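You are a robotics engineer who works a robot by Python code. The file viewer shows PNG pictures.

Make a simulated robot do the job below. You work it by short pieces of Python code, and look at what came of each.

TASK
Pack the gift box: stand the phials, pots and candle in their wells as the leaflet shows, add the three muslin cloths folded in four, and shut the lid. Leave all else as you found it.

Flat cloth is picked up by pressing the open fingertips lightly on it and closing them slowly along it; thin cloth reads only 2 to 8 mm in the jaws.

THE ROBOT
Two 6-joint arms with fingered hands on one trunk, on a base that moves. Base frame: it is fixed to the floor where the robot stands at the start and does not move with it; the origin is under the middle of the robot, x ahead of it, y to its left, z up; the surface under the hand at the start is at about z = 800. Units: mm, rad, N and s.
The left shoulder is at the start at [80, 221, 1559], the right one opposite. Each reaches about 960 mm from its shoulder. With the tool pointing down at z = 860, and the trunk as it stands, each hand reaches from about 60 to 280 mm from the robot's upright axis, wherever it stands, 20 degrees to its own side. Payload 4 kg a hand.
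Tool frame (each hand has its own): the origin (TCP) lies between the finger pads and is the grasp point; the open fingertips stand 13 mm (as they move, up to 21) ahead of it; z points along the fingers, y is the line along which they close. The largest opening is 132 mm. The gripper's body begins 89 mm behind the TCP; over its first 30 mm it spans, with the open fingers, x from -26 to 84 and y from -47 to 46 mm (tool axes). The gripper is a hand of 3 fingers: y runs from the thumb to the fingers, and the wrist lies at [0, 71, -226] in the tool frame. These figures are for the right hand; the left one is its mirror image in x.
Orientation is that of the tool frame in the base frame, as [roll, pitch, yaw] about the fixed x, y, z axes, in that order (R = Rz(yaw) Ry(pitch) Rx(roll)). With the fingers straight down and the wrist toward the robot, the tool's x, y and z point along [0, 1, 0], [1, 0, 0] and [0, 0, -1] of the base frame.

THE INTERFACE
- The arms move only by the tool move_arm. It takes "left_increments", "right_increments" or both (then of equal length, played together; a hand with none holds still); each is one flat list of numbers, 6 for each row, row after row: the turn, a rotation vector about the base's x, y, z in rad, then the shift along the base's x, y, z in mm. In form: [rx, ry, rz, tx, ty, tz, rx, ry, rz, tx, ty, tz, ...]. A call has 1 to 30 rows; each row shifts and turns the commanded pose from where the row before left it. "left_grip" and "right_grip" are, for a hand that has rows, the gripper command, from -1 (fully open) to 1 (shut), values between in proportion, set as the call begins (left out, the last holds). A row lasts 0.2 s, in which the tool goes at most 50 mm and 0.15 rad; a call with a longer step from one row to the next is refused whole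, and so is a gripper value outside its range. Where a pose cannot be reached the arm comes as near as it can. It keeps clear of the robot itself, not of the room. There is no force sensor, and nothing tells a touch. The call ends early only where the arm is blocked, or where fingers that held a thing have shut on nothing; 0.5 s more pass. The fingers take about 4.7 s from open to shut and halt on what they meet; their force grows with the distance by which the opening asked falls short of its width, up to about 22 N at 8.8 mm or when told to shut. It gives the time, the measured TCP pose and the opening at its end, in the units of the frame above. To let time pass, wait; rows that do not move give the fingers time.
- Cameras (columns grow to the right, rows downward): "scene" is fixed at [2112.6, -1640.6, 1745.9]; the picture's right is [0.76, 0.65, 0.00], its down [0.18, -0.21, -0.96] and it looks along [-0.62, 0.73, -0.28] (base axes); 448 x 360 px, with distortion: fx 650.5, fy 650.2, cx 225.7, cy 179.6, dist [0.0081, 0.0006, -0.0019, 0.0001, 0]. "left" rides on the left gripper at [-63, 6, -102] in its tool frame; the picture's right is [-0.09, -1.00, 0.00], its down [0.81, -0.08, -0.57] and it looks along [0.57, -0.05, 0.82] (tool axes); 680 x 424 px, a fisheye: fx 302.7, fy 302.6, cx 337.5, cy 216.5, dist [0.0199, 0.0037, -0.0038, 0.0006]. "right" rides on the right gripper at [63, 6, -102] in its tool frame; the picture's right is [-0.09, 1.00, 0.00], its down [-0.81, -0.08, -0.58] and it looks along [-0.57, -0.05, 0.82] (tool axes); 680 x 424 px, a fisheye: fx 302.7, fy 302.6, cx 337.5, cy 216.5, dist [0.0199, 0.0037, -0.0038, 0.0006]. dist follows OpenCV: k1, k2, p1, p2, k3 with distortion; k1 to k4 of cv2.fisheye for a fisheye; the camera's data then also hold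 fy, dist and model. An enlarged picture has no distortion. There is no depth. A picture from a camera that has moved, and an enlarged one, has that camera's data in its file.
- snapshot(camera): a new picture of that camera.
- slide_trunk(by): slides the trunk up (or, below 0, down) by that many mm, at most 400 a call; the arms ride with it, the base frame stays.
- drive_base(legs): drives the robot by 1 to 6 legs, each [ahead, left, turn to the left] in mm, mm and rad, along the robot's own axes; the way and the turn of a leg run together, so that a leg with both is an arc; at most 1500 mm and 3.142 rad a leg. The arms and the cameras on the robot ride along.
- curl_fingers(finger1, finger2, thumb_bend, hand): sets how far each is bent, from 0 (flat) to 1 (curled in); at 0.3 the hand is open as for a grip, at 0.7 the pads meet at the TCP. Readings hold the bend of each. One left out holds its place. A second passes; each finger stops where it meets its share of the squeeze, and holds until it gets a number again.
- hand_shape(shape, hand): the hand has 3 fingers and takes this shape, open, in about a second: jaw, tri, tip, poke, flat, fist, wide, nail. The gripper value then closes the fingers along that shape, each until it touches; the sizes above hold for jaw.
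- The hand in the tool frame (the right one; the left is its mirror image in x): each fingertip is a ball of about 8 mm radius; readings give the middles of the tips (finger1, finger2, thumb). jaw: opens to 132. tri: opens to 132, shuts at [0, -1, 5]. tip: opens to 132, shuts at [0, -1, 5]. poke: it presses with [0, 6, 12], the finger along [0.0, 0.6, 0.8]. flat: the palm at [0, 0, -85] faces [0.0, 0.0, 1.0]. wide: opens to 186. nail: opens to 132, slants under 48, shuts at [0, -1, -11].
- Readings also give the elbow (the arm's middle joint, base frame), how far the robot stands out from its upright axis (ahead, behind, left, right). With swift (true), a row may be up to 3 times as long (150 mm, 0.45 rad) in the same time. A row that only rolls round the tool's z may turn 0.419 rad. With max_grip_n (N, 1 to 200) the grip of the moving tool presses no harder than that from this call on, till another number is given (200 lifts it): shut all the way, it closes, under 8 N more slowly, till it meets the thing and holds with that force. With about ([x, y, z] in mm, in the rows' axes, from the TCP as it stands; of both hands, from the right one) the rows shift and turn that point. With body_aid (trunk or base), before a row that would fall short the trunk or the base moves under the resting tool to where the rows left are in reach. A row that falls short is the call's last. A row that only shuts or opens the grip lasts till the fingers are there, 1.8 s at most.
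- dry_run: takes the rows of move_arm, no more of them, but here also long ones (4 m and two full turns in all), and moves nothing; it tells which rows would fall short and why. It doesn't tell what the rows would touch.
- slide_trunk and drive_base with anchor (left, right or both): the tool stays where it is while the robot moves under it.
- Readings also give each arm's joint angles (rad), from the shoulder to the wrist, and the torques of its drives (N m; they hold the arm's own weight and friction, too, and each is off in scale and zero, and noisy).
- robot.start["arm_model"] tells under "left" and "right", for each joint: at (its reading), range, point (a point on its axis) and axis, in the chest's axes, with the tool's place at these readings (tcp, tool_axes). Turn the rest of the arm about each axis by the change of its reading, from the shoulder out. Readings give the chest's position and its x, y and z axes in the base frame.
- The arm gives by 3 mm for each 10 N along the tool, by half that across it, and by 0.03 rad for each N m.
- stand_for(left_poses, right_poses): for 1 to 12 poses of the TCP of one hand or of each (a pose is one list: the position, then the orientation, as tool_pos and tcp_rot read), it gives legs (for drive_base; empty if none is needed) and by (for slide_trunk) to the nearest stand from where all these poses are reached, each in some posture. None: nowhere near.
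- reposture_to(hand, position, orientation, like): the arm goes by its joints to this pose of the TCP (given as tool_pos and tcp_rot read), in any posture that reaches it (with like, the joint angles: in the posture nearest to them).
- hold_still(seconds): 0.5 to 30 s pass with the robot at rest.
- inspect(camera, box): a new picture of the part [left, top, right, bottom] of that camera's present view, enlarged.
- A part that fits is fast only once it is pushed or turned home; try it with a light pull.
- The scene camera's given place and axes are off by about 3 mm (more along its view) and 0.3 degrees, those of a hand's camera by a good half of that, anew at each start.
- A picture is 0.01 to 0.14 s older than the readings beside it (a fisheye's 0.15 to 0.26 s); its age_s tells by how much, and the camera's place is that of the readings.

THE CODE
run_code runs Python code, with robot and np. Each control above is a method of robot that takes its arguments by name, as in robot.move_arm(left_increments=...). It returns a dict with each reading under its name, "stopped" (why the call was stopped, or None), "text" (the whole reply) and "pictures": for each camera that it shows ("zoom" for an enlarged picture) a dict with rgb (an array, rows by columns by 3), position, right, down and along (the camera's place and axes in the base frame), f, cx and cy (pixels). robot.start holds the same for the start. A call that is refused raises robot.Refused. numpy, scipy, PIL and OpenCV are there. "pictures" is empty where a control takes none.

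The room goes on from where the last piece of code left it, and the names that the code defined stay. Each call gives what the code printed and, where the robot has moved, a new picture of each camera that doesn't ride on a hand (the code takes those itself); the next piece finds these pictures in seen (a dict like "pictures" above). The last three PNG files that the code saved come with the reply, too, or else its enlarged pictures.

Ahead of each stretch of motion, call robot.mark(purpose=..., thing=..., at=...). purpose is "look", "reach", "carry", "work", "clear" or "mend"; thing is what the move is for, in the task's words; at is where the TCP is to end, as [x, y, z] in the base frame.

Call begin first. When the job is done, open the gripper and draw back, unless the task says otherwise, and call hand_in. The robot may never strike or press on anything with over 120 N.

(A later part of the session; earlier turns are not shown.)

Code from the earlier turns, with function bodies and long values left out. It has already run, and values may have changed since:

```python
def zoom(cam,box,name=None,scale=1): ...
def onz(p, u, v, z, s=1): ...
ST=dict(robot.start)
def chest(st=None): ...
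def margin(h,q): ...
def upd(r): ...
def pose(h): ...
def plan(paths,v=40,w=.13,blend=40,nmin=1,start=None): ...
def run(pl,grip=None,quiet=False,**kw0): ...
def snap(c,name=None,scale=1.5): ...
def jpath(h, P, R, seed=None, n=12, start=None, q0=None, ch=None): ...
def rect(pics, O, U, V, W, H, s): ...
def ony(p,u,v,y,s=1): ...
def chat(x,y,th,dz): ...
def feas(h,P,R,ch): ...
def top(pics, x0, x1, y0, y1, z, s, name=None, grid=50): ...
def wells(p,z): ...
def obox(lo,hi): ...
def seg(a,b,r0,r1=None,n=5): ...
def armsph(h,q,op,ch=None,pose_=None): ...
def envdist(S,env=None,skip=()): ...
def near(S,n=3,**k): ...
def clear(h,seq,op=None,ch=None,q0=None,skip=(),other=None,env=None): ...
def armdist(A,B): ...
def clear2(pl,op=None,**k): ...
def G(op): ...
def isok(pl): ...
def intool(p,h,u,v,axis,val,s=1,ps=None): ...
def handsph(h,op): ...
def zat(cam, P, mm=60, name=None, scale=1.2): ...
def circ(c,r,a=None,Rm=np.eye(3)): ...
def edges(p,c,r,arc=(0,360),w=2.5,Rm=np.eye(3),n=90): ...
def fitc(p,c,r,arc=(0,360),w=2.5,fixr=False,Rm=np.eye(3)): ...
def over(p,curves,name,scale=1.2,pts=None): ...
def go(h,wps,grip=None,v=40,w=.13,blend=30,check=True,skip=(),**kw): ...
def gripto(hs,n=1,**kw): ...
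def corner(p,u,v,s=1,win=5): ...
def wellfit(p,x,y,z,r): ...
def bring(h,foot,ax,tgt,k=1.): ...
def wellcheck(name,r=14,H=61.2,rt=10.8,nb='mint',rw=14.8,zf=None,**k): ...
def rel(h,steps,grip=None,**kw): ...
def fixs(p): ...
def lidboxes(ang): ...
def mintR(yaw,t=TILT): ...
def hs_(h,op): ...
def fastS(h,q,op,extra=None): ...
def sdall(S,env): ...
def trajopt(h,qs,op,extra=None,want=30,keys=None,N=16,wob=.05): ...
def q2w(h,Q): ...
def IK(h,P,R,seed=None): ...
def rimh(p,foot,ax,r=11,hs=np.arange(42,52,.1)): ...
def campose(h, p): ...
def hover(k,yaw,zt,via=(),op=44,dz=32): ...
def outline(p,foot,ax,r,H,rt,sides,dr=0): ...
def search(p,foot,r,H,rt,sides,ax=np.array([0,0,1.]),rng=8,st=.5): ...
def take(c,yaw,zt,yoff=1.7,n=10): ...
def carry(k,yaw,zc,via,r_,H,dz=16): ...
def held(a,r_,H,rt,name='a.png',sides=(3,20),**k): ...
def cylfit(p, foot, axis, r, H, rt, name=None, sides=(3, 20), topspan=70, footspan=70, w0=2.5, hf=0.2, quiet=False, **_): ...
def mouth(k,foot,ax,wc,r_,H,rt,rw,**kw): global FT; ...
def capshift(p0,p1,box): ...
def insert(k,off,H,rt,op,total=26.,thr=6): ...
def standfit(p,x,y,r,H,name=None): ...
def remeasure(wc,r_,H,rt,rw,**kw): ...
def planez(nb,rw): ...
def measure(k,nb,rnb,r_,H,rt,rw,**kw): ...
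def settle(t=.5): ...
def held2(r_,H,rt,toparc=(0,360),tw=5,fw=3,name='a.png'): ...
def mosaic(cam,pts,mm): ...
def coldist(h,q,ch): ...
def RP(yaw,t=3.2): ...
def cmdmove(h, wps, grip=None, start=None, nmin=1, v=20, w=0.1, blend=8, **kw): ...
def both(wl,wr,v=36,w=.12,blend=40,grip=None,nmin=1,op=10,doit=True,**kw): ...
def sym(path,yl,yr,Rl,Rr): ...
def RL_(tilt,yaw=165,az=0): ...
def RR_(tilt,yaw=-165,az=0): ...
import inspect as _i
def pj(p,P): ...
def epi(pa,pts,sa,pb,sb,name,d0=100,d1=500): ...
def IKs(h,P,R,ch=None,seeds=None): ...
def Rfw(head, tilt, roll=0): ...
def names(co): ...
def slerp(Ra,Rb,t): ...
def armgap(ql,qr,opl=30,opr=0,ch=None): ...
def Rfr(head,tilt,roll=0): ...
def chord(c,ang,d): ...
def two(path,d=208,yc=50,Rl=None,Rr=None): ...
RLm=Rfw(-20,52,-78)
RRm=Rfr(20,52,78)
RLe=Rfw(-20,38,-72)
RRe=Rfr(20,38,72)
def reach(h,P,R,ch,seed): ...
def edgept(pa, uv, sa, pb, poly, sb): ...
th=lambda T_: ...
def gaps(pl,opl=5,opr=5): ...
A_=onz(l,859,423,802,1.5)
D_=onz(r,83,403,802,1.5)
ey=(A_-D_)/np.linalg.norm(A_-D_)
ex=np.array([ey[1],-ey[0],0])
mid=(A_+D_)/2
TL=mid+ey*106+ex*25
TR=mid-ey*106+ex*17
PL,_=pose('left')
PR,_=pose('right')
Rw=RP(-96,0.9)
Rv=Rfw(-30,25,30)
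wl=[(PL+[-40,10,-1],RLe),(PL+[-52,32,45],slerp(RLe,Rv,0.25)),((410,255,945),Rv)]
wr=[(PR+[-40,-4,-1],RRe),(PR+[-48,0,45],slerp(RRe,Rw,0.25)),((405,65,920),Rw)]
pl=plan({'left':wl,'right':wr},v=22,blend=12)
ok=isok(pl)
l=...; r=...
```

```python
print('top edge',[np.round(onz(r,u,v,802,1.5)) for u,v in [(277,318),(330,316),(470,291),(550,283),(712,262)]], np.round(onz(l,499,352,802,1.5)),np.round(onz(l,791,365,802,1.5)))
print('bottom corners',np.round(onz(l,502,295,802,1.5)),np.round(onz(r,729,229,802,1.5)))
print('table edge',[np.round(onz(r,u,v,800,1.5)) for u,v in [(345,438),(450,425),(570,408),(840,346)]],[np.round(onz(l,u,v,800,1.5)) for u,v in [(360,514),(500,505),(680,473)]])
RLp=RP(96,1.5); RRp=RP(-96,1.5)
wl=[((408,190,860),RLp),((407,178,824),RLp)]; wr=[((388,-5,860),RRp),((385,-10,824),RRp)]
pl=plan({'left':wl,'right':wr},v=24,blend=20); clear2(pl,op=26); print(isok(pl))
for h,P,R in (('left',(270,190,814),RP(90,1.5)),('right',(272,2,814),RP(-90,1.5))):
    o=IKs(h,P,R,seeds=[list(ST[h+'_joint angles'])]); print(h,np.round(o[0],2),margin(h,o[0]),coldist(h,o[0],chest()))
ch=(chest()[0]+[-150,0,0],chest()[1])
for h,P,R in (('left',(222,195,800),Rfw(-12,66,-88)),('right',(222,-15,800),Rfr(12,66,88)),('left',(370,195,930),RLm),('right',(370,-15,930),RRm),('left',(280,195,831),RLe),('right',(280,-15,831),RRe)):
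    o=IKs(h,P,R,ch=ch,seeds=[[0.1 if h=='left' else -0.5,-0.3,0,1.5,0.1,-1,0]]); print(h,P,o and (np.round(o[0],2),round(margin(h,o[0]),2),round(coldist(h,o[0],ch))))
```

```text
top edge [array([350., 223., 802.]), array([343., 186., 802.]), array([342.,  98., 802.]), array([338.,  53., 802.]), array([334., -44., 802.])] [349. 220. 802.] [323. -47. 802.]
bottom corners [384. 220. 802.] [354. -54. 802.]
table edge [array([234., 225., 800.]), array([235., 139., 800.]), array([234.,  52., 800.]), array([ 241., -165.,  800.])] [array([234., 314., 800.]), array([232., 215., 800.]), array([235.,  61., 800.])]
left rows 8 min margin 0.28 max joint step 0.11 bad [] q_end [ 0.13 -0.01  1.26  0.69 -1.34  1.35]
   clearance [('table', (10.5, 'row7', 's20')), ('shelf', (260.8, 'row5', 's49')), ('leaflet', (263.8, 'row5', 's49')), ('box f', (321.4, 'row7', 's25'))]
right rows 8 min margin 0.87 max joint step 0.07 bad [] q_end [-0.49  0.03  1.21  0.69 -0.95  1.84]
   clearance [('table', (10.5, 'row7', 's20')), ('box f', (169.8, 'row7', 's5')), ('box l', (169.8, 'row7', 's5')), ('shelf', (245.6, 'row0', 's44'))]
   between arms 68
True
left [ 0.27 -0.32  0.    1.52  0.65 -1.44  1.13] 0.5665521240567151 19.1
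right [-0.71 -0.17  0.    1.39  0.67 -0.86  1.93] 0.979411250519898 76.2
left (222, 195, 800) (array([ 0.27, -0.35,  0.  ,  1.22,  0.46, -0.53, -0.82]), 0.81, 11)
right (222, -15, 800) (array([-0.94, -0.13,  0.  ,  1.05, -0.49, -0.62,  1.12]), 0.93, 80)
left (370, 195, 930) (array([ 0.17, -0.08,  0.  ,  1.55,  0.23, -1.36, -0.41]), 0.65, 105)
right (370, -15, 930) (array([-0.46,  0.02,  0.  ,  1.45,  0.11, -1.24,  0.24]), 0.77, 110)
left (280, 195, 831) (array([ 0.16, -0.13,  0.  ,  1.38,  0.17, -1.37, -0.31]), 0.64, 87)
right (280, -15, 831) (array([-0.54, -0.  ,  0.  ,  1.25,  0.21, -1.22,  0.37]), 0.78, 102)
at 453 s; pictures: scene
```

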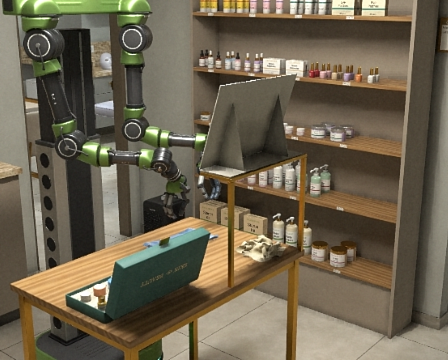

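```python
robot.mark(purpose='mend',thing='blue muslin cloth (edges uneven)',at=[269,-10,814])
RLp=RP(88,1.5); RRp=RP(-96,1.5)
wl=[((408,190,860),RLp),((407,178,824),RLp)]; wr=[((388,-5,860),RRp),((385,-10,824),RRp)]
run(plan({'left':wl,'right':wr},v=24,blend=20))
for h in ('left','right'):
    P_,R_=pose(h); print(h,np.round((P_+np.array(ST[h+'_fingertips'])@R_.T)[:,2],1))
wl=[((407,178,813.3),RLp),((407,178,813.3),RLp),((271,179.5,813.3),RP(94,1.5))]; wr=[((385,-10,813.3),RRp),((385,-10,813.3),RRp),((269,-10,813.3),RP(-90,1.5))]
run(plan({'left':wl[:1],'right':wr[:1]},v=5))
print(pose('left')[0],pose('right')[0])
pl=plan({'left':wl[2:],'right':wr[2:]},v=14,start={'left':(np.array(wl[0][0],float),RLp),'right':(np.array(wr[0][0],float),RRp)})
print([np.round(p[0],1) for p in pl['left'][:3]])
```

```text
left t 455.5 at [407.3 178.1 824.4] err [0.3 0.1 0.4] rot err 0.001 open 26.2 q [ 0.13  0.    1.26  0.67 -1.43  1.24]
right t 455.5 at [384.9 -11.  823.7] err [-0.1 -1.  -0.3] rot err 0.005 open 24.3 q [-0.49  0.02  1.23  0.68 -0.95  1.85]
left [820.  820.5 819.8]
right [819.3 819.2 819.3]
left t 456.9 at [406.6 177.6 813.8] err [-0.4 -0.4  0.5] rot err 0.004 open 23.4 q [ 0.13  0.01  1.21  0.67 -1.4   1.22]
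right t 456.9 at [385.6  -9.1 815.7] err [0.6 0.9 2.4] rot err 0.005 open 24.9 q [-0.5   0.04  1.19  0.69 -0.92  1.84]
[406.6 177.6 813.8] [385.6  -9.1 815.7]
[array([400.2, 178.1, 813.3]), array([386.6, 178.2, 813.3]), array([373. , 178.4, 813.3])]
at 457 s; pictures: scene
```

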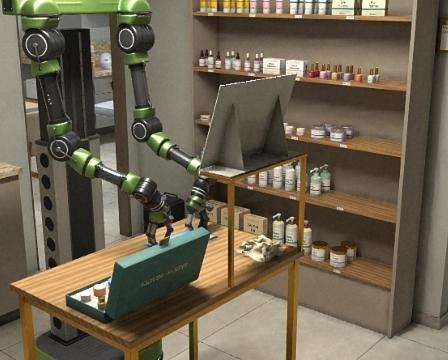

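```python
prof=np.array([0.4,0.8]+[1]*9+[0.8,0.4]); prof=prof/prof.sum()
Li=[0,0,0,0,0,-1.2]; Ri=[0,0,0,0,0,0.6]
for p_ in prof:
    Li+=[0,0,0.105*p_,-136*p_,1.5*p_,0]; Ri+=[0,0,0.105*p_,-116*p_,0,0]
rr=robot.move_arm(left_increments=[float(a) for a in Li],right_increments=[float(a) for a in Ri]); upd(rr); print(rr['stopped'],pose('left')[0],pose('right')[0])
settle(0.5); l=snap('left','l.png'); r=snap('right','r.png')
top([r,l],170,440,-110,260,802,2.4,'a.png',50)
```

```text
None [273.  178.8 814.6] [270.1  -9.1 816.4]
at 461 s; pictures: scene, l.png, r.png, a.png
```

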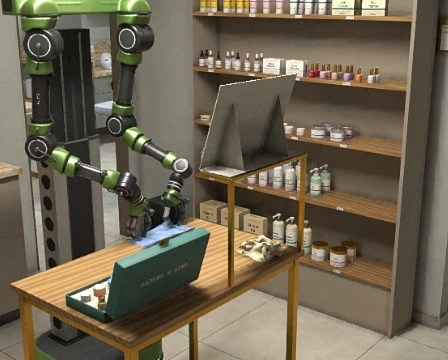

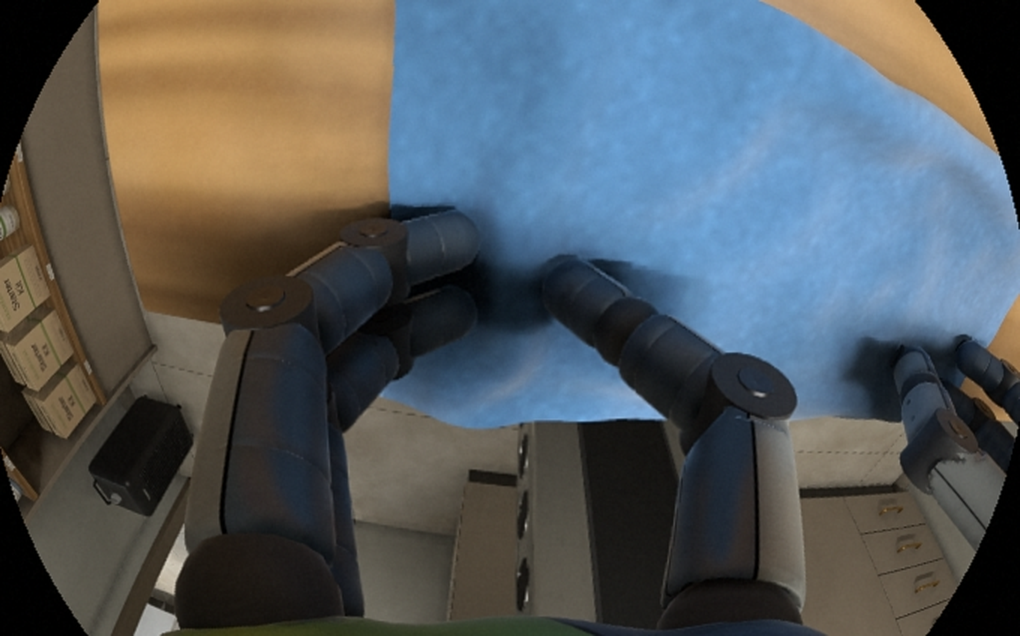

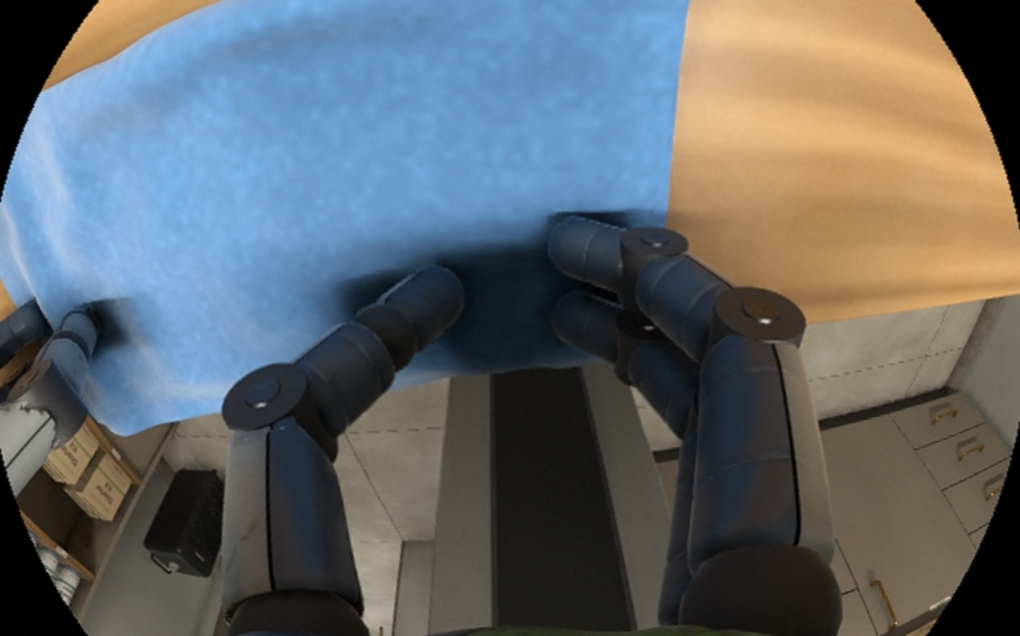

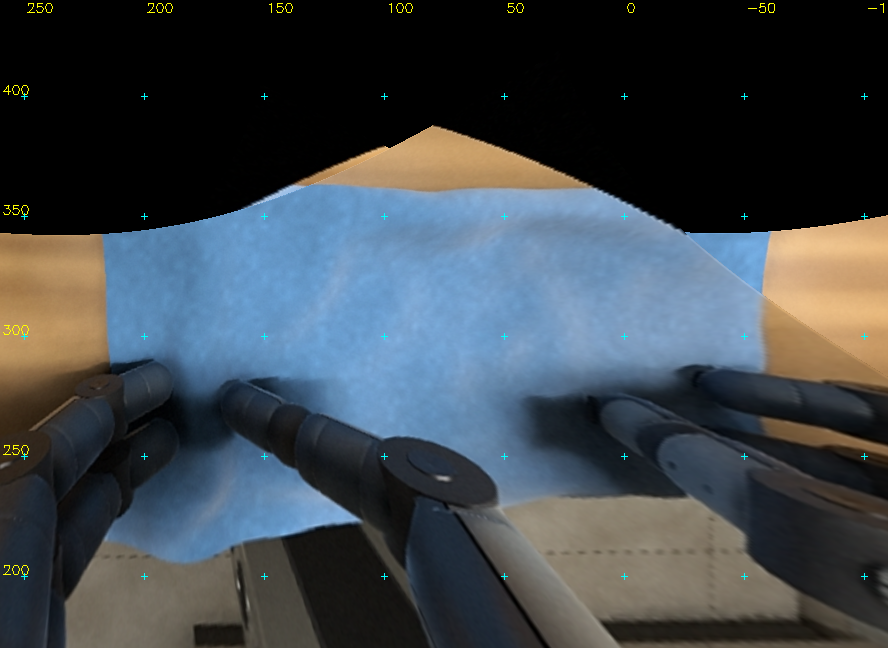

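```python
rr=robot.move_arm(left_increments=[0,0,0,0,0,12,0,0,0,0,0,25,0,0,0,0,0,15],right_increments=[0,0,0,0,0,12,0,0,0,0,0,25,0,0,0,0,0,15]); upd(rr)
rr=robot.drive_base(legs=[[-160,0,0]]); upd(rr); print(rr['stopped'],ST['robot x, y, heading'],pose('left')[0],pose('right')[0])
RLs=Rfw(-14,62,-85); RRs=Rfr(14,62,85)
robot.mark(purpose='reach',thing='corners of the blue cloth',at=[222,-30,797])
pl=plan({'left':[((165,205,830),RLs)],'right':[((165,-40,830),RRs)]},v=20,w=0.125); clear2(pl,op=36); ok=isok(pl); print(ok)
if ok:
    run(pl,grip={'left':G(34),'right':G(34)}); settle(0.6); l=snap('left','l.png'); r=snap('right','r.png'); zs=zoom('scene',[100,200,180,260],'s.png',2.2)
```

```text
None [-177.9, -26.6, 0.005] [114.2 178.6 863.1] [113.2  -9.7 865.2]
left rows 18 min margin 0.54 max joint step 0.22 bad [] q_end [ 0.5  -0.49  1.47  0.44 -0.78 -0.97]
   clearance [('table', (66.8, 'row17', 's0')), ('box f', (484.3, 'row2', 's46')), ('box l', (484.3, 'row2', 's46')), ('shelf', (532.1, 'row0', 's44'))]
right rows 18 min margin 0.82 max joint step 0.06 bad [] q_end [-1.   -0.33  1.38 -0.33 -0.75  1.03]
   clearance [('table', (66.8, 'row17', 's10')), ('box f', (352.0, 'row17', 's10')), ('box l', (352.0, 'row17', 's10')), ('insert', (452.3, 'row17', 's10'))]
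   between arms 32
left hand would fall short: row 16, 17, 18 (row 16: the arm would meet the robot's body; short by 4.0 mm and 0.122 rad; no clear posture reaches the last pose from here; it does with the base 100.0 mm ahead and 0.0 to the left; it does with the tool turned by [0.052, 0.262, -0.017] rad about the base axes; with body_aid the robot looks for a place from which the rows are in reach)
left fingertips at the last pose, as now bent (base frame): [[174.0, 193.0, 848.0], [179.0, 216.0, 846.0], [155.0, 206.0, 812.0]]
right fingertips at the last pose, as now bent (base frame): [[173.0, -27.0, 847.0], [178.0, -50.0, 845.0], [155.0, -40.0, 810.0]]
False
at 464 s; pictures: scene
```

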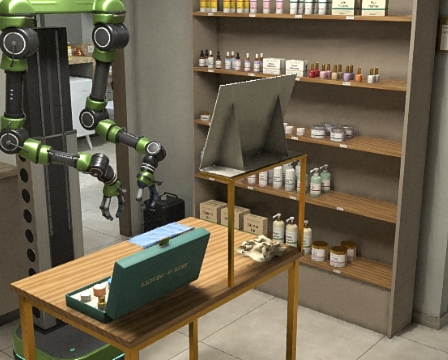

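```python
for head,tilt,roll in [(-14,62,-85),(0,62,-88),(0,55,-88),(-14,55,-85),(-14,50,-85)]:
    R=Rfw(head,tilt,roll); row=[]
    for P in [(175,205,825),(195,200,810),(224,198,800)]:
        o=IKs('left',P,R,seeds=[[0.3,-0.4,0,1.4,0.4,-0.8,-0.8]]); row.append((round(o[0][0],2),round(o[0][5],2),round(coldist('left',o[0],chest()))) if o else None)
    print(head,tilt,roll,row)
zs=zoom('scene',[120,215,200,255],'s.png',2.2)
```

```text
-14 62 -85 [(0.46, -0.76, -30), (0.37, -0.7, -8), (0.29, -0.67, 20)]
0 62 -88 [(0.12, -0.58, -5), (0.06, -0.55, 6), (0.04, -0.54, 19)]
0 55 -88 [(0.1, -0.77, -1), (0.05, -0.75, 8), (0.03, -0.74, 22)]
-14 55 -85 [(0.36, -0.88, -27), (0.29, -0.84, -5), (0.23, -0.82, 22)]
-14 50 -85 [(0.3, -0.98, -20), (0.24, -0.94, 1), (0.2, -0.93, 27)]
at 464 s; pictures: s.png
```

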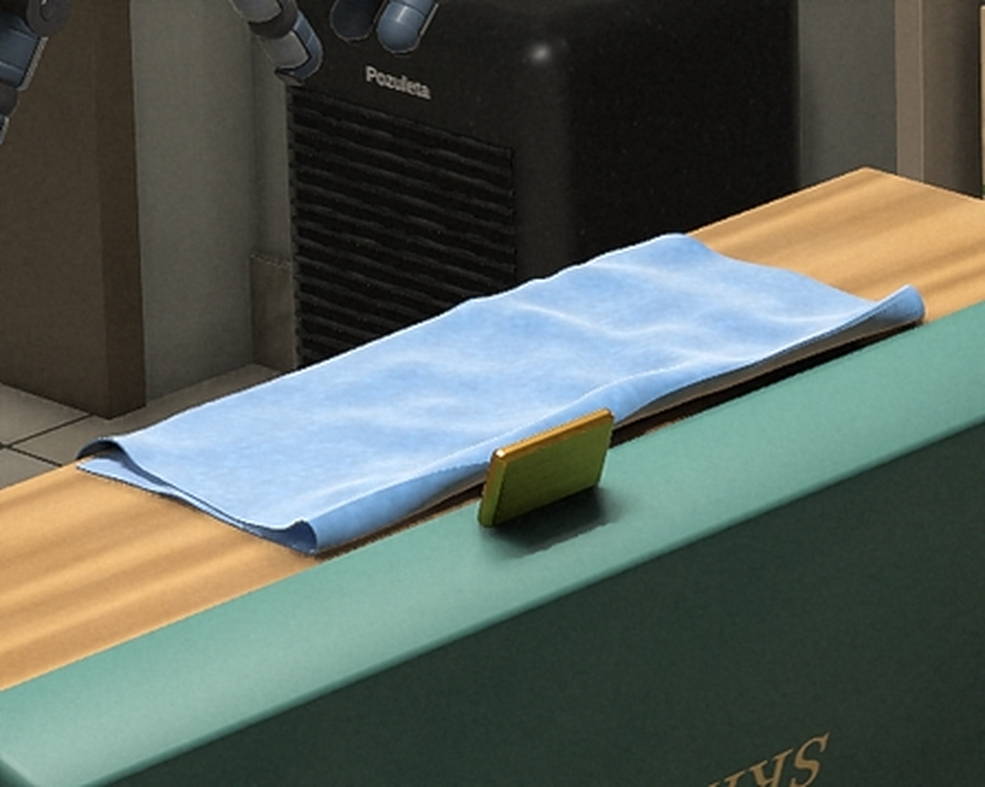

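```python
RLs=Rfw(-2,58,-88); RRs=Rfr(14,60,85)
pl=plan({'left':[((165,205,862),slerp(pose('left')[1],RLs,0.6)),((183,202,835),RLs)],'right':[((145,-35,860),slerp(pose('right')[1],RRs,0.6)),((175,-40,832),RRs)]},v=20,w=0.125); clear2(pl,op=36); ok=isok(pl); print(ok)
if ok:
    run(pl,grip={'left':G(34),'right':G(34)}); settle(0.6); l=snap('left','l.png'); r=snap('right','r.png')
```

```text
left rows 17 min margin 0.53 max joint step 0.14 bad [] q_end [ 0.12 -0.5   1.53  0.11 -0.73 -0.21]
   clearance [('table', (58.5, 'row16', 's0')), ('box f', (478.6, 'row4', 's46')), ('box l', (478.6, 'row4', 's46')), ('shelf', (530.4, 'row0', 's44'))]
right rows 17 min margin 0.83 max joint step 0.08 bad [] q_end [-0.94 -0.32  1.4  -0.26 -0.79  0.91]
   clearance [('table', (60.2, 'row16', 's10')), ('box f', (342.2, 'row16', 's10')), ('box l', (342.2, 'row16', 's10')), ('insert', (444.8, 'row16', 's10'))]
   between arms 44
True
left t 469.1 at [180.8 201.8 835.4] err [-2.2 -0.2  0.4] rot err 0.005 open 35.9 q [ 0.12 -0.5   1.54  0.11 -0.74 -0.2 ]
right t 469.1 at [172.5 -40.1 832.8] err [-2.5 -0.1  0.8] rot err 0.006 open 34.2 q [-0.94 -0.33  1.41 -0.25 -0.79  0.91]
at 470 s; pictures: scene, l.png, r.png
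```

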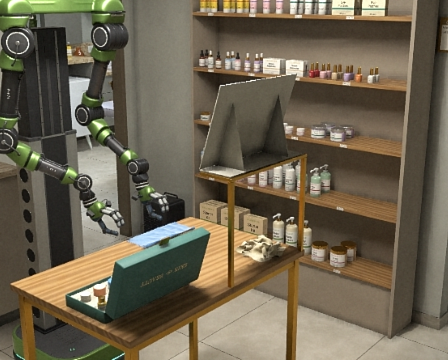

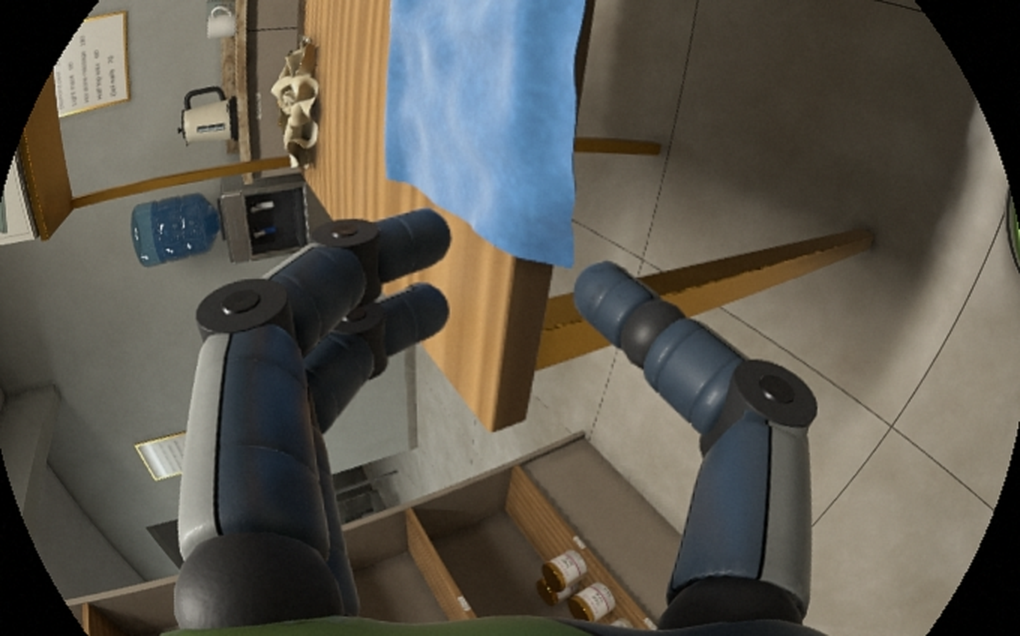

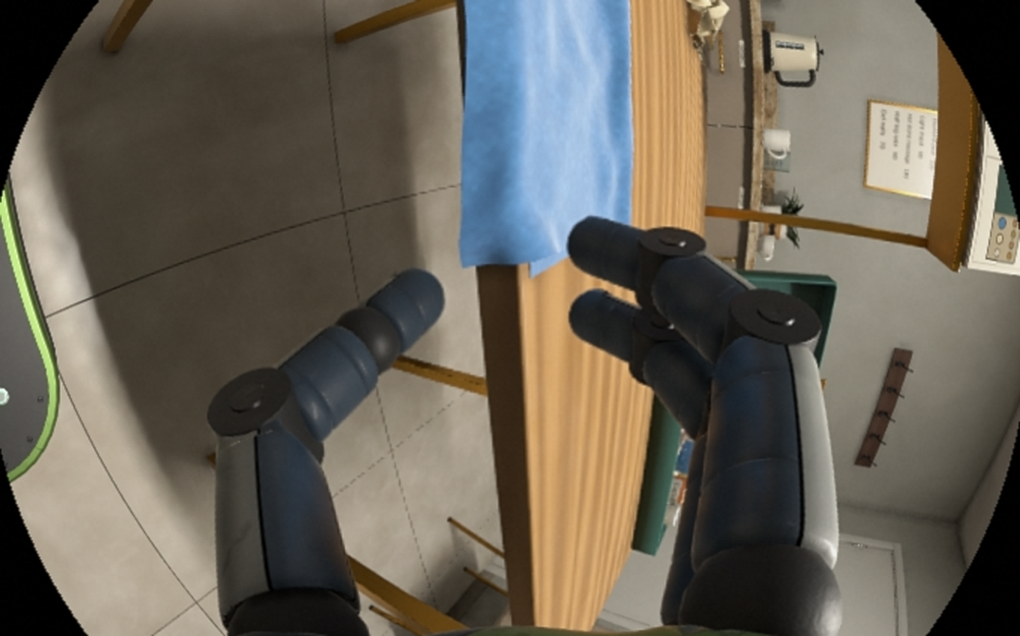

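```python
print(l['position'],r['position'])
for y in (213,217,221): print('L',ony(l,572,267,y,1.5))
for y in (-42,-46,-50,-54): print('R',ony(r,462,266,y,1.5))
print('table edge L',[np.round(onz(l,u,v,800,1.5),1) for u,v in [(517,262),(495,428)]],'R',[np.round(onz(r,u,v,800,1.5),1) for u,v in [(520,270),(530,600)]])
print('bottom corner R',onz(r,531,277,802,1.5))
zl=zoom('left',[300,110,420,220],'l.png',1.1); zr=zoom('right',[280,110,400,220],'r.png',1.1)
```

```text
[ 96.1 141.8 897.2] [ 78.1   1.  894.7]
L [206.9  213.   787.84]
L [213.12 217.   781.69]
L [219.34 221.   775.55]
R [203.23 -42.   795.09]
R [214.87 -46.   785.82]
R [226.51 -50.   776.56]
R [238.15 -54.   767.29]
table edge L [array([225.1, 217.5, 800. ]), array([224.7, 310.1, 800. ])] R [array([235.7, -52. , 800. ]), array([ 230.4, -280.3,  800. ])]
bottom corner R [241.27 -56.45 802.  ]
at 470 s; pictures: l.png, r.png
```

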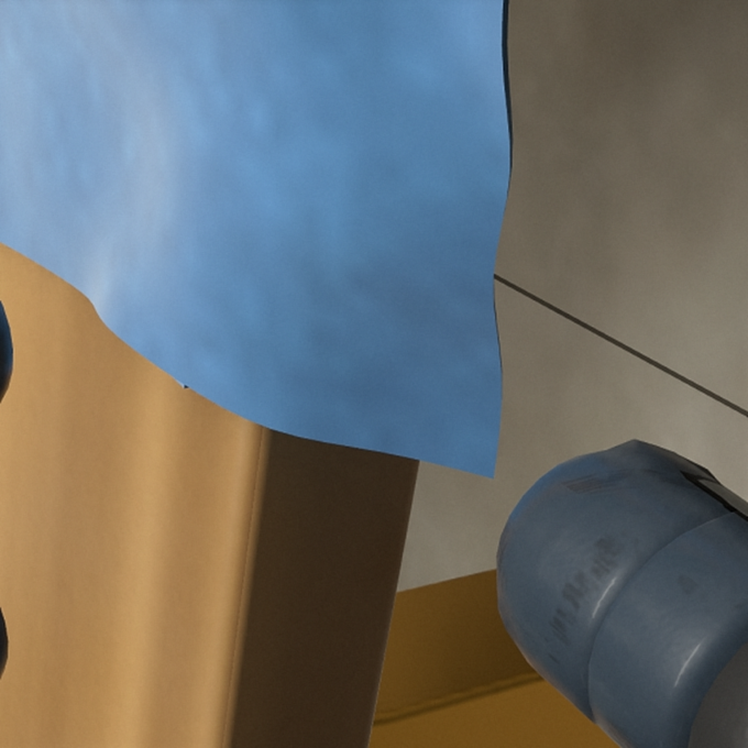

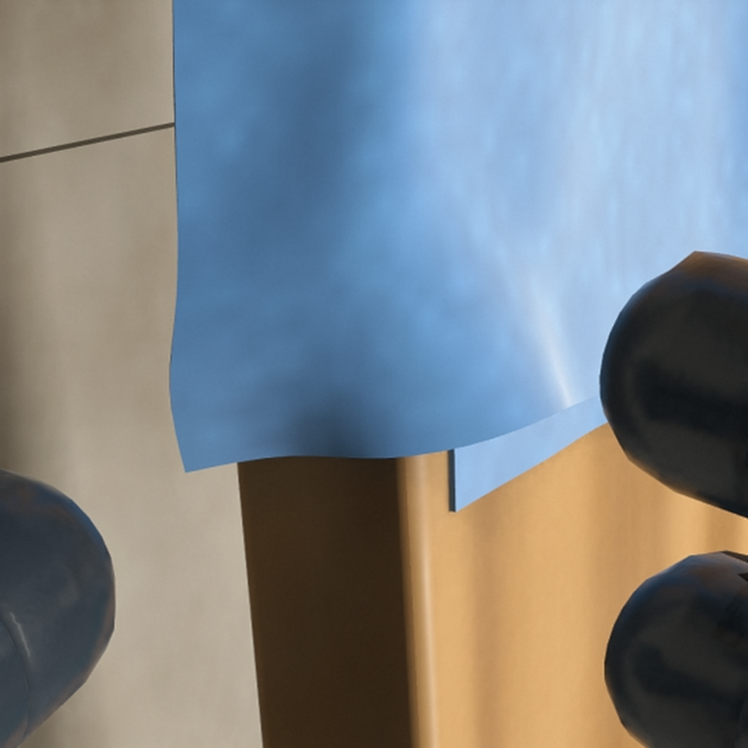

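```python
for nm,p,top_,bot in (('L',zl,[(266,432),(232,745)],[(418,461),(373,745)]),('R',zr,[(404,460),(420,745)],[(238,463),(262,745)])):
    print(nm,[np.round(onz(p,u,v,799,1.1),1) for u,v in top_],[np.round(onz(p,u,v,770,1.1),1) for u,v in bot])
print('bottom corner L',onz(zl,185,387,802,1.1),'R',onz(zr,453,511,802,1.1))
print(ST['robot x, y, heading'],pose('left')[0],pose('right')[0])
l_=snap('left',None); r_=snap('right',None)
top([l_],180,400,80,340,800,3,'a.png',20); top([r_],180,400,-200,60,800,3,'b.png',20)
```

```text
L [array([227.7, 217.1, 799. ]), array([226.4, 254.7, 799. ])] [array([236.7, 229.4, 770. ]), array([235.3, 268.8, 770. ])]
R [array([236. , -50.2, 799. ]), array([236.4, -83.7, 799. ])] [array([245.6, -55.9, 770. ]), array([245.5, -93.1, 770. ])]
bottom corner L [238.65 216.41 802.  ] R [240.82 -56.94 802.  ]
[-179.7, -27.1, 0.002] [180.8 201.8 835.2] [172.5 -40.1 832.8]
at 470 s; pictures: a.png, b.png
```

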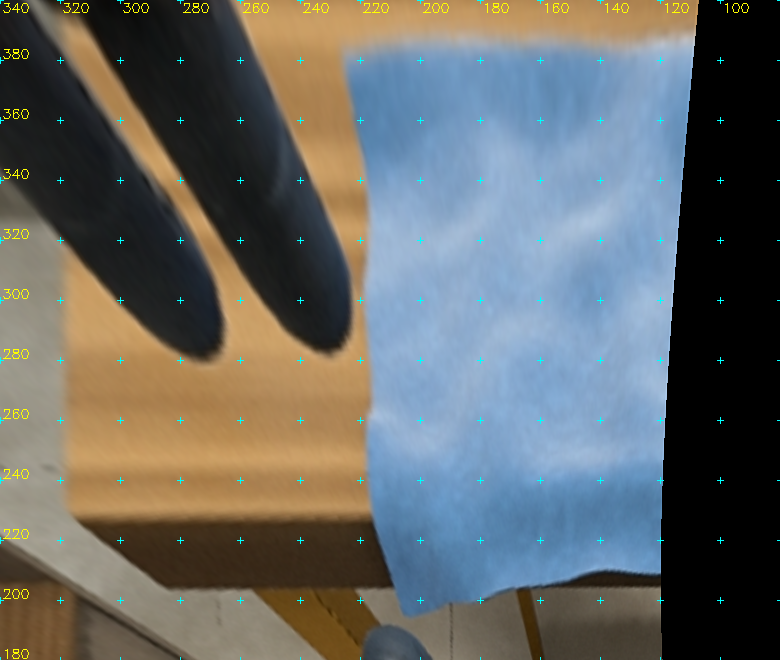

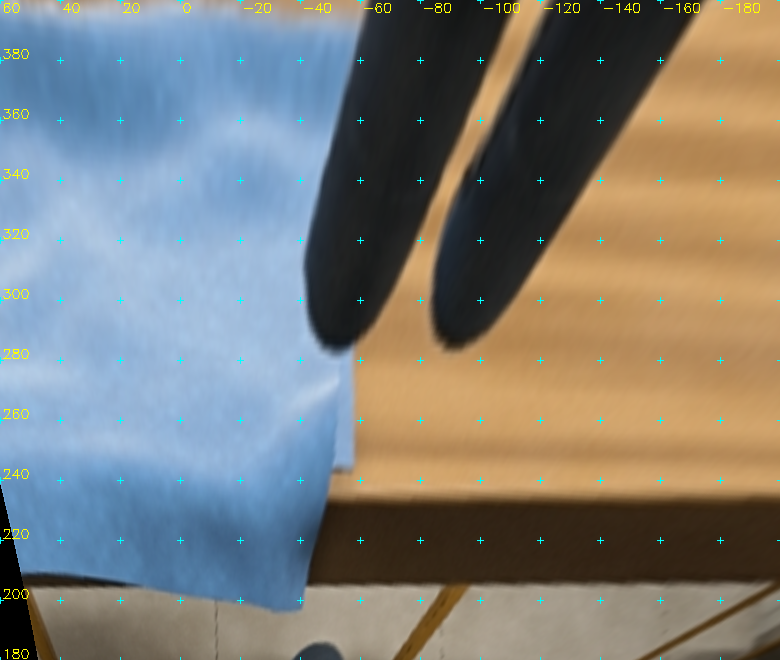

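```python
RLs=Rfw(-2,60,-88); RRs=Rfr(10,60,87)
def thw(T_,R,op): return np.array(T_,float)-R@np.array([0,-(op/2+8.5),4.3])
opn=46
wl=[(thw(t,RLs,opn),RLs) for t in [(186,196,775),(200,196,766),(213,196,772),(214,196,800)]]
wr=[(thw(t,RRs,opn),RRs) for t in [(190,-29,775),(207,-28,766),(221,-28,772),(222,-28,800)]]
print([np.round(w[0]) for w in wl],[np.round(w[0]) for w in wr])
gripto({'left':G(opn),'right':G(opn)},1)
pl=plan({'left':wl,'right':wr},v=10,blend=5); clear2(pl,op=opn); ok=isok(pl); print(ok)
if ok:
    run(pl); settle(0.6); zl=zoom('left',[250,90,450,260],'l.png',1.2); zr=zoom('right',[230,90,430,260],'r.png',1.2)
```

```text
[array([198., 197., 804.]), array([212., 197., 795.]), array([225., 197., 801.]), array([226., 197., 829.])] [array([202., -29., 804.]), array([219., -28., 795.]), array([233., -28., 801.]), array([234., -28., 829.])]
left t 470.3 opening 46.7 tips [[-12.4, 31.0, 5.2], [12.1, 31.0, 5.2], [0.1, -32.1, 4.0]] at [180.7, 201.8, 835.2] None
right t 470.3 opening 45.4 tips [[12.9, 30.7, 5.3], [-11.4, 30.8, 5.2], [0.5, -32.5, 4.1]] at [172.5, -40.1, 832.8] None
left rows 12 min margin 0.67 max joint step 0.05 bad [] q_end [ 0.06 -0.39  1.43  0.09 -0.7  -0.14]
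   clearance [('table', (14.1, 'row6', 's0')), ('box f', (452.0, 'row9', 's10')), ('box l', (452.0, 'row9', 's10')), ('shelf', (546.4, 'row11', 's10'))]
right rows 12 min margin 0.85 max joint step 0.05 bad [] q_end [-0.81 -0.17  1.26 -0.25 -0.81  0.82]
   clearance [('table', (9.2, 'row11', 's20')), ('box f', (293.0, 'row9', 's10')), ('box l', (293.0, 'row9', 's10')), ('insert', (413.0, 'row8', 's10'))]
   between arms 63
True
left t 473.9 at [225.3 197.  830.1] err [-0.75  0.32  0.69] rot err 0.009 open 47.1 q [ 0.07 -0.4   1.44  0.1  -0.7  -0.16]
right t 473.9 at [233.8 -27.2 829.4] err [-0.31  0.34  0.01] rot err 0.002 open 45.8 q [-0.82 -0.18  1.28 -0.26 -0.81  0.84]
at 474 s; pictures: scene, l.png, r.png
```

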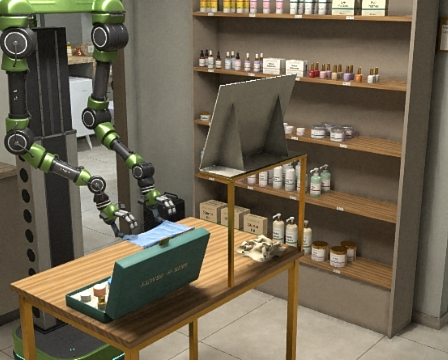

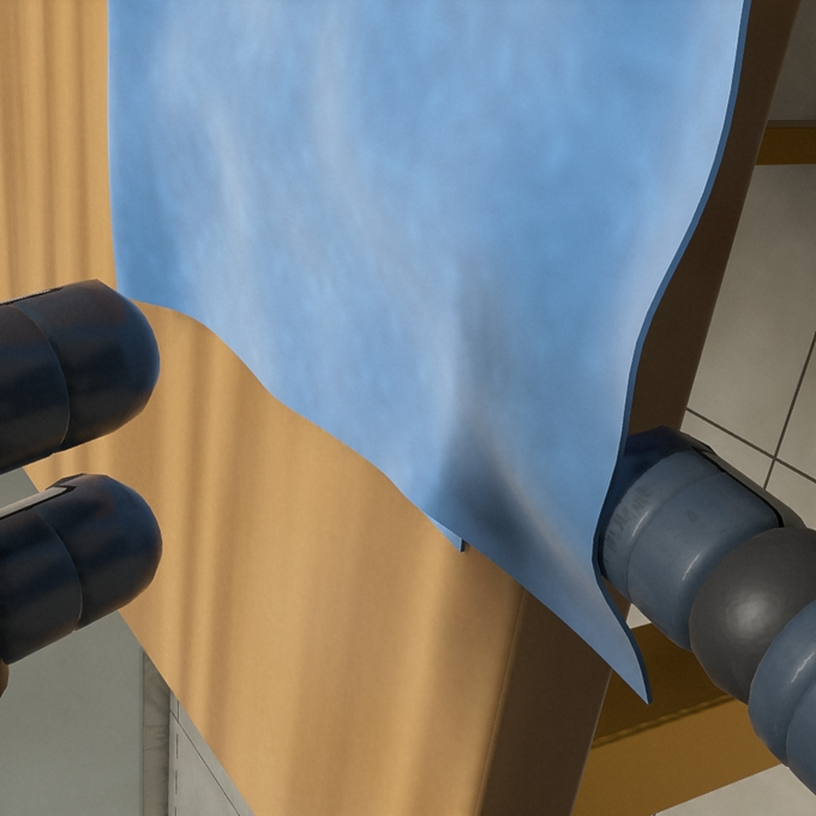

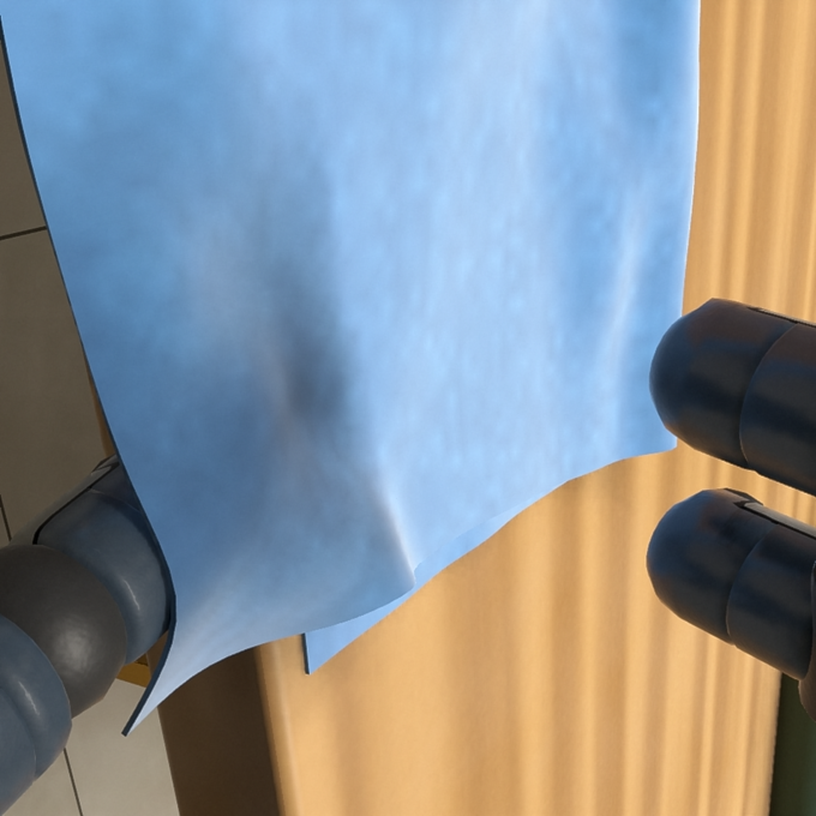

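```python
print(pose('left')); print(pose('right')); print(chest())
pl_=snap('left','a_l'); pr_=snap('right','a_r'); ps_=snap('scene','a_s')
import inspect as _i
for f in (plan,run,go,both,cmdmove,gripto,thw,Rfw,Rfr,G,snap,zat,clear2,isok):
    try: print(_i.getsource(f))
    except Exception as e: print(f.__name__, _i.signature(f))
```

```text
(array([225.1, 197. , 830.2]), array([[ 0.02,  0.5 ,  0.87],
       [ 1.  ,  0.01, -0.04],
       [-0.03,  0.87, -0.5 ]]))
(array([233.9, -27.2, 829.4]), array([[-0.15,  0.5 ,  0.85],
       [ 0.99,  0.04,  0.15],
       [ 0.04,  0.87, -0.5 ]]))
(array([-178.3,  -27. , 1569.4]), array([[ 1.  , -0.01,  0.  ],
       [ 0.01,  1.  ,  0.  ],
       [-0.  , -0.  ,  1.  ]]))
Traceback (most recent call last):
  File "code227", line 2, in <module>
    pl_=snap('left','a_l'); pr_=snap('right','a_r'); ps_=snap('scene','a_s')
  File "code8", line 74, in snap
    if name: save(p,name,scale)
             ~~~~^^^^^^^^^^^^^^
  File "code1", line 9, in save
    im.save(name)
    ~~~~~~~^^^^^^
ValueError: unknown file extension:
at 474 s; pictures: none, as the robot has not moved
```

```python
pl_=snap('left','a_l.png'); pr_=snap('right','a_r.png'); ps_=snap('scene','a_s.png')
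import inspect as _i
```

```text
at 474 s; pictures: a_l.png, a_r.png, a_s.png
```

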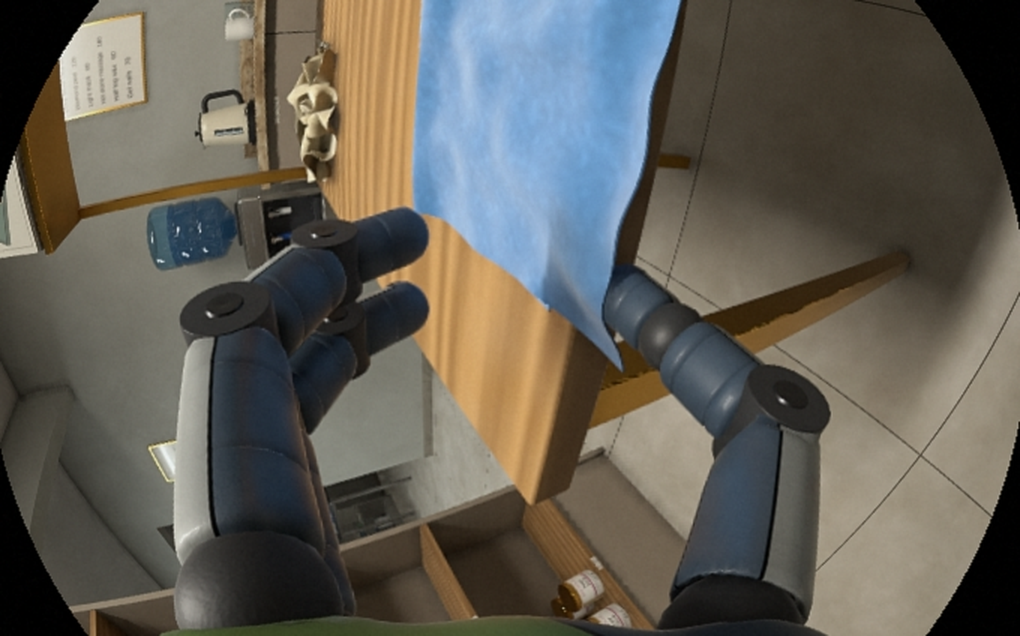

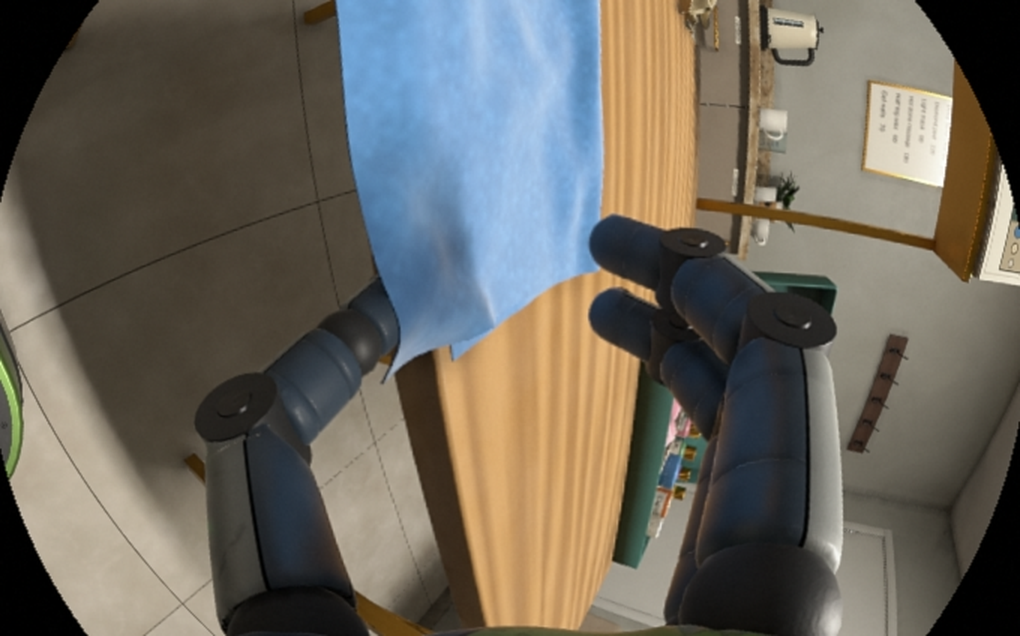

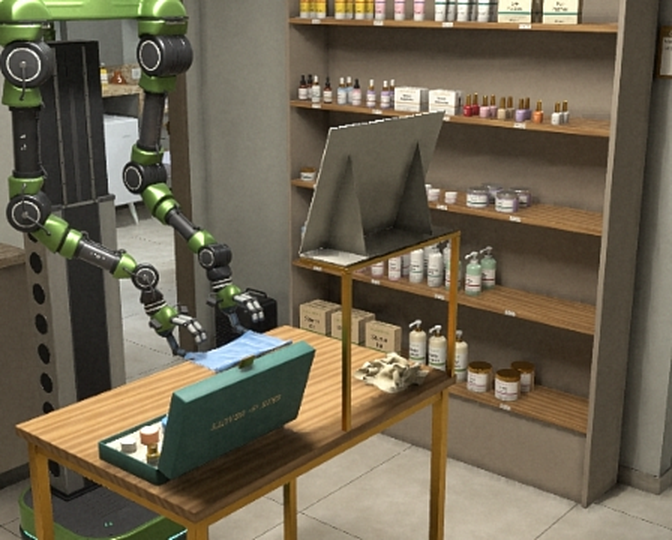

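```python
robot.mark(purpose="reach",thing="blue muslin cloth, top layer corners",at=[232,197,832])
rowsL=[[0,0,0,0,0,0.7]]*3+[[0,0,0,1.5,0,0]]*5+[[0,0,0,0,0,0]]*2
rowsR=[[0,0,0,0,0,0.7]]*3+[[0,0,0,1.0,0,0]]*5+[[0,0,0,0,0,0]]*2
r=upd(robot.move_arm(left_increments=np.ravel(rowsL).tolist(),right_increments=np.ravel(rowsR).tolist(),left_grip=1,right_grip=1))
print(r['stopped'],r['left_opening'],r['right_opening'],r['left_tool_pos'],r['right_tool_pos'])
settle(.5)
print(ST['left_opening'],ST['right_opening'])
pl_=snap('left','a_l.png'); pr_=snap('right','a_r.png')
```

```text
None 0.0 0.0 [232.5, 197.3, 831.8] [239.2, -27.1, 831.8]
0.0 0.0
at 483 s; pictures: scene, a_l.png, a_r.png
```

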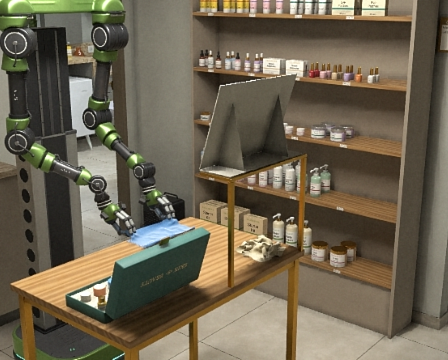

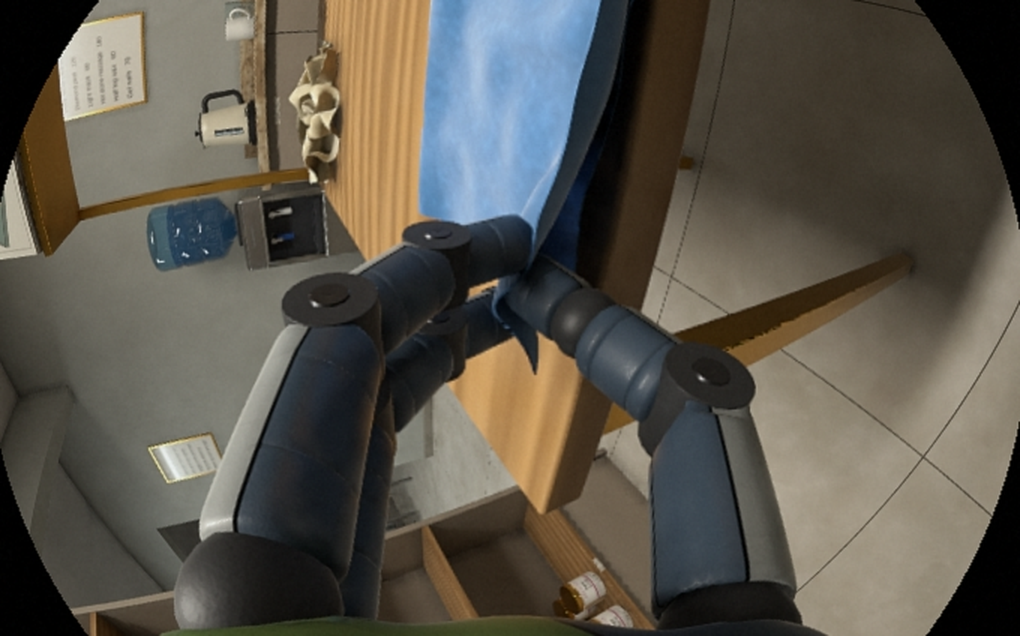

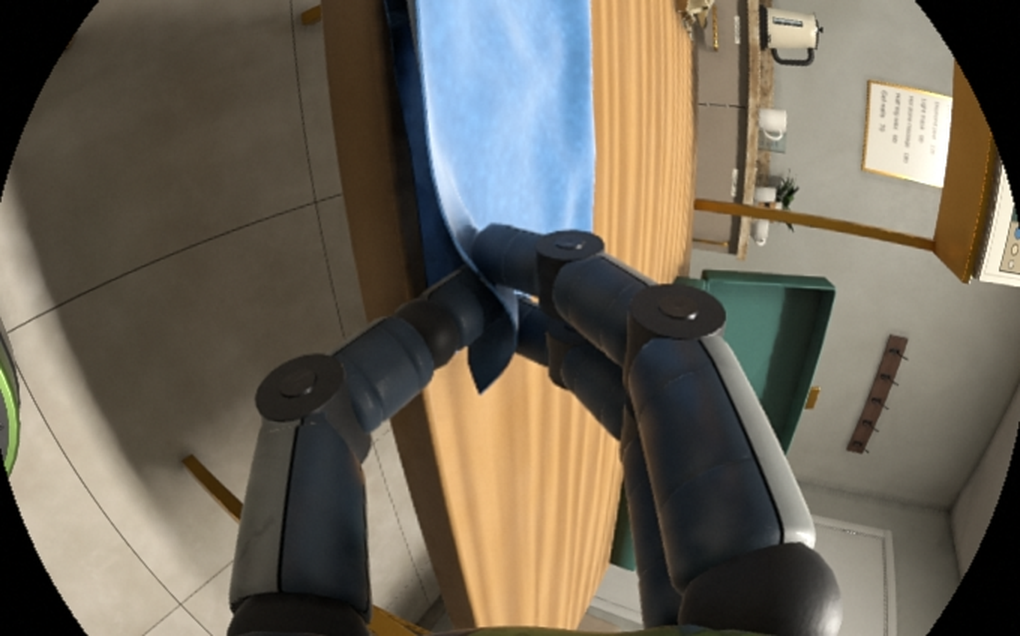

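```python
robot.mark(purpose="work",thing="blue muslin cloth, even the first fold",at=[273,197,831])
def RLt(t): return Rfw(-2,t,-88)
def RRt(t): return Rfr(10,t,87)
wl=[([264,197,884],RLt(57)),([315,197,920],RLt(54)),([368,197,929],RLt(52))]
wr=[([268,-27,884],RRt(57)),([318,-27,920],RRt(54)),([370,-27,929],RRt(52))]
wl=[(np.array(p,float),R) for p,R in wl];wr=[(np.array(p,float),R) for p,R in wr]
r=both(wl,wr,v=26,blend=30)
settle(.5)
pl_=snap('left','a_l.png'); pr_=snap('right','a_r.png'); ps_=zoom('scene',[90,170,240,290],'a_s.png')
```

```text
left rows 8 min margin 0.74 max joint step 0.11 bad [] q_end [ 0.03 -0.1   1.57  0.04 -1.27 -0.05]
   clearance [('table', (21.0, 'row0', 's20')), ('shelf', (373.2, 'row7', 's15')), ('leaflet', (379.9, 'row7', 's15')), ('box f', (400.2, 'row7', 's10'))]
right rows 8 min margin 0.75 max joint step 0.09 bad [] q_end [-0.51  0.05  1.42 -0.04 -1.26  0.39]
   clearance [('table', (21.0, 'row0', 's20')), ('box f', (215.2, 'row7', 's10')), ('box l', (215.2, 'row7', 's10')), ('box b', (360.7, 'row7', 's10'))]
   between arms 60
   hand distance 224..224
left t 486.5 at [368.6 196.7 929.5] err [ 0.6 -0.3  0.5] rot err 0.003 open 0.0 q [ 0.02 -0.11  1.59  0.04 -1.27 -0.04]
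right t 486.5 at [369.5 -27.4 928.8] err [-0.5 -0.4 -0.2] rot err 0.002 open 0.0 q [-0.52  0.03  1.44 -0.04 -1.26  0.4 ]
at 490 s; pictures: scene, a_l.png, a_r.png, a_s.png
```

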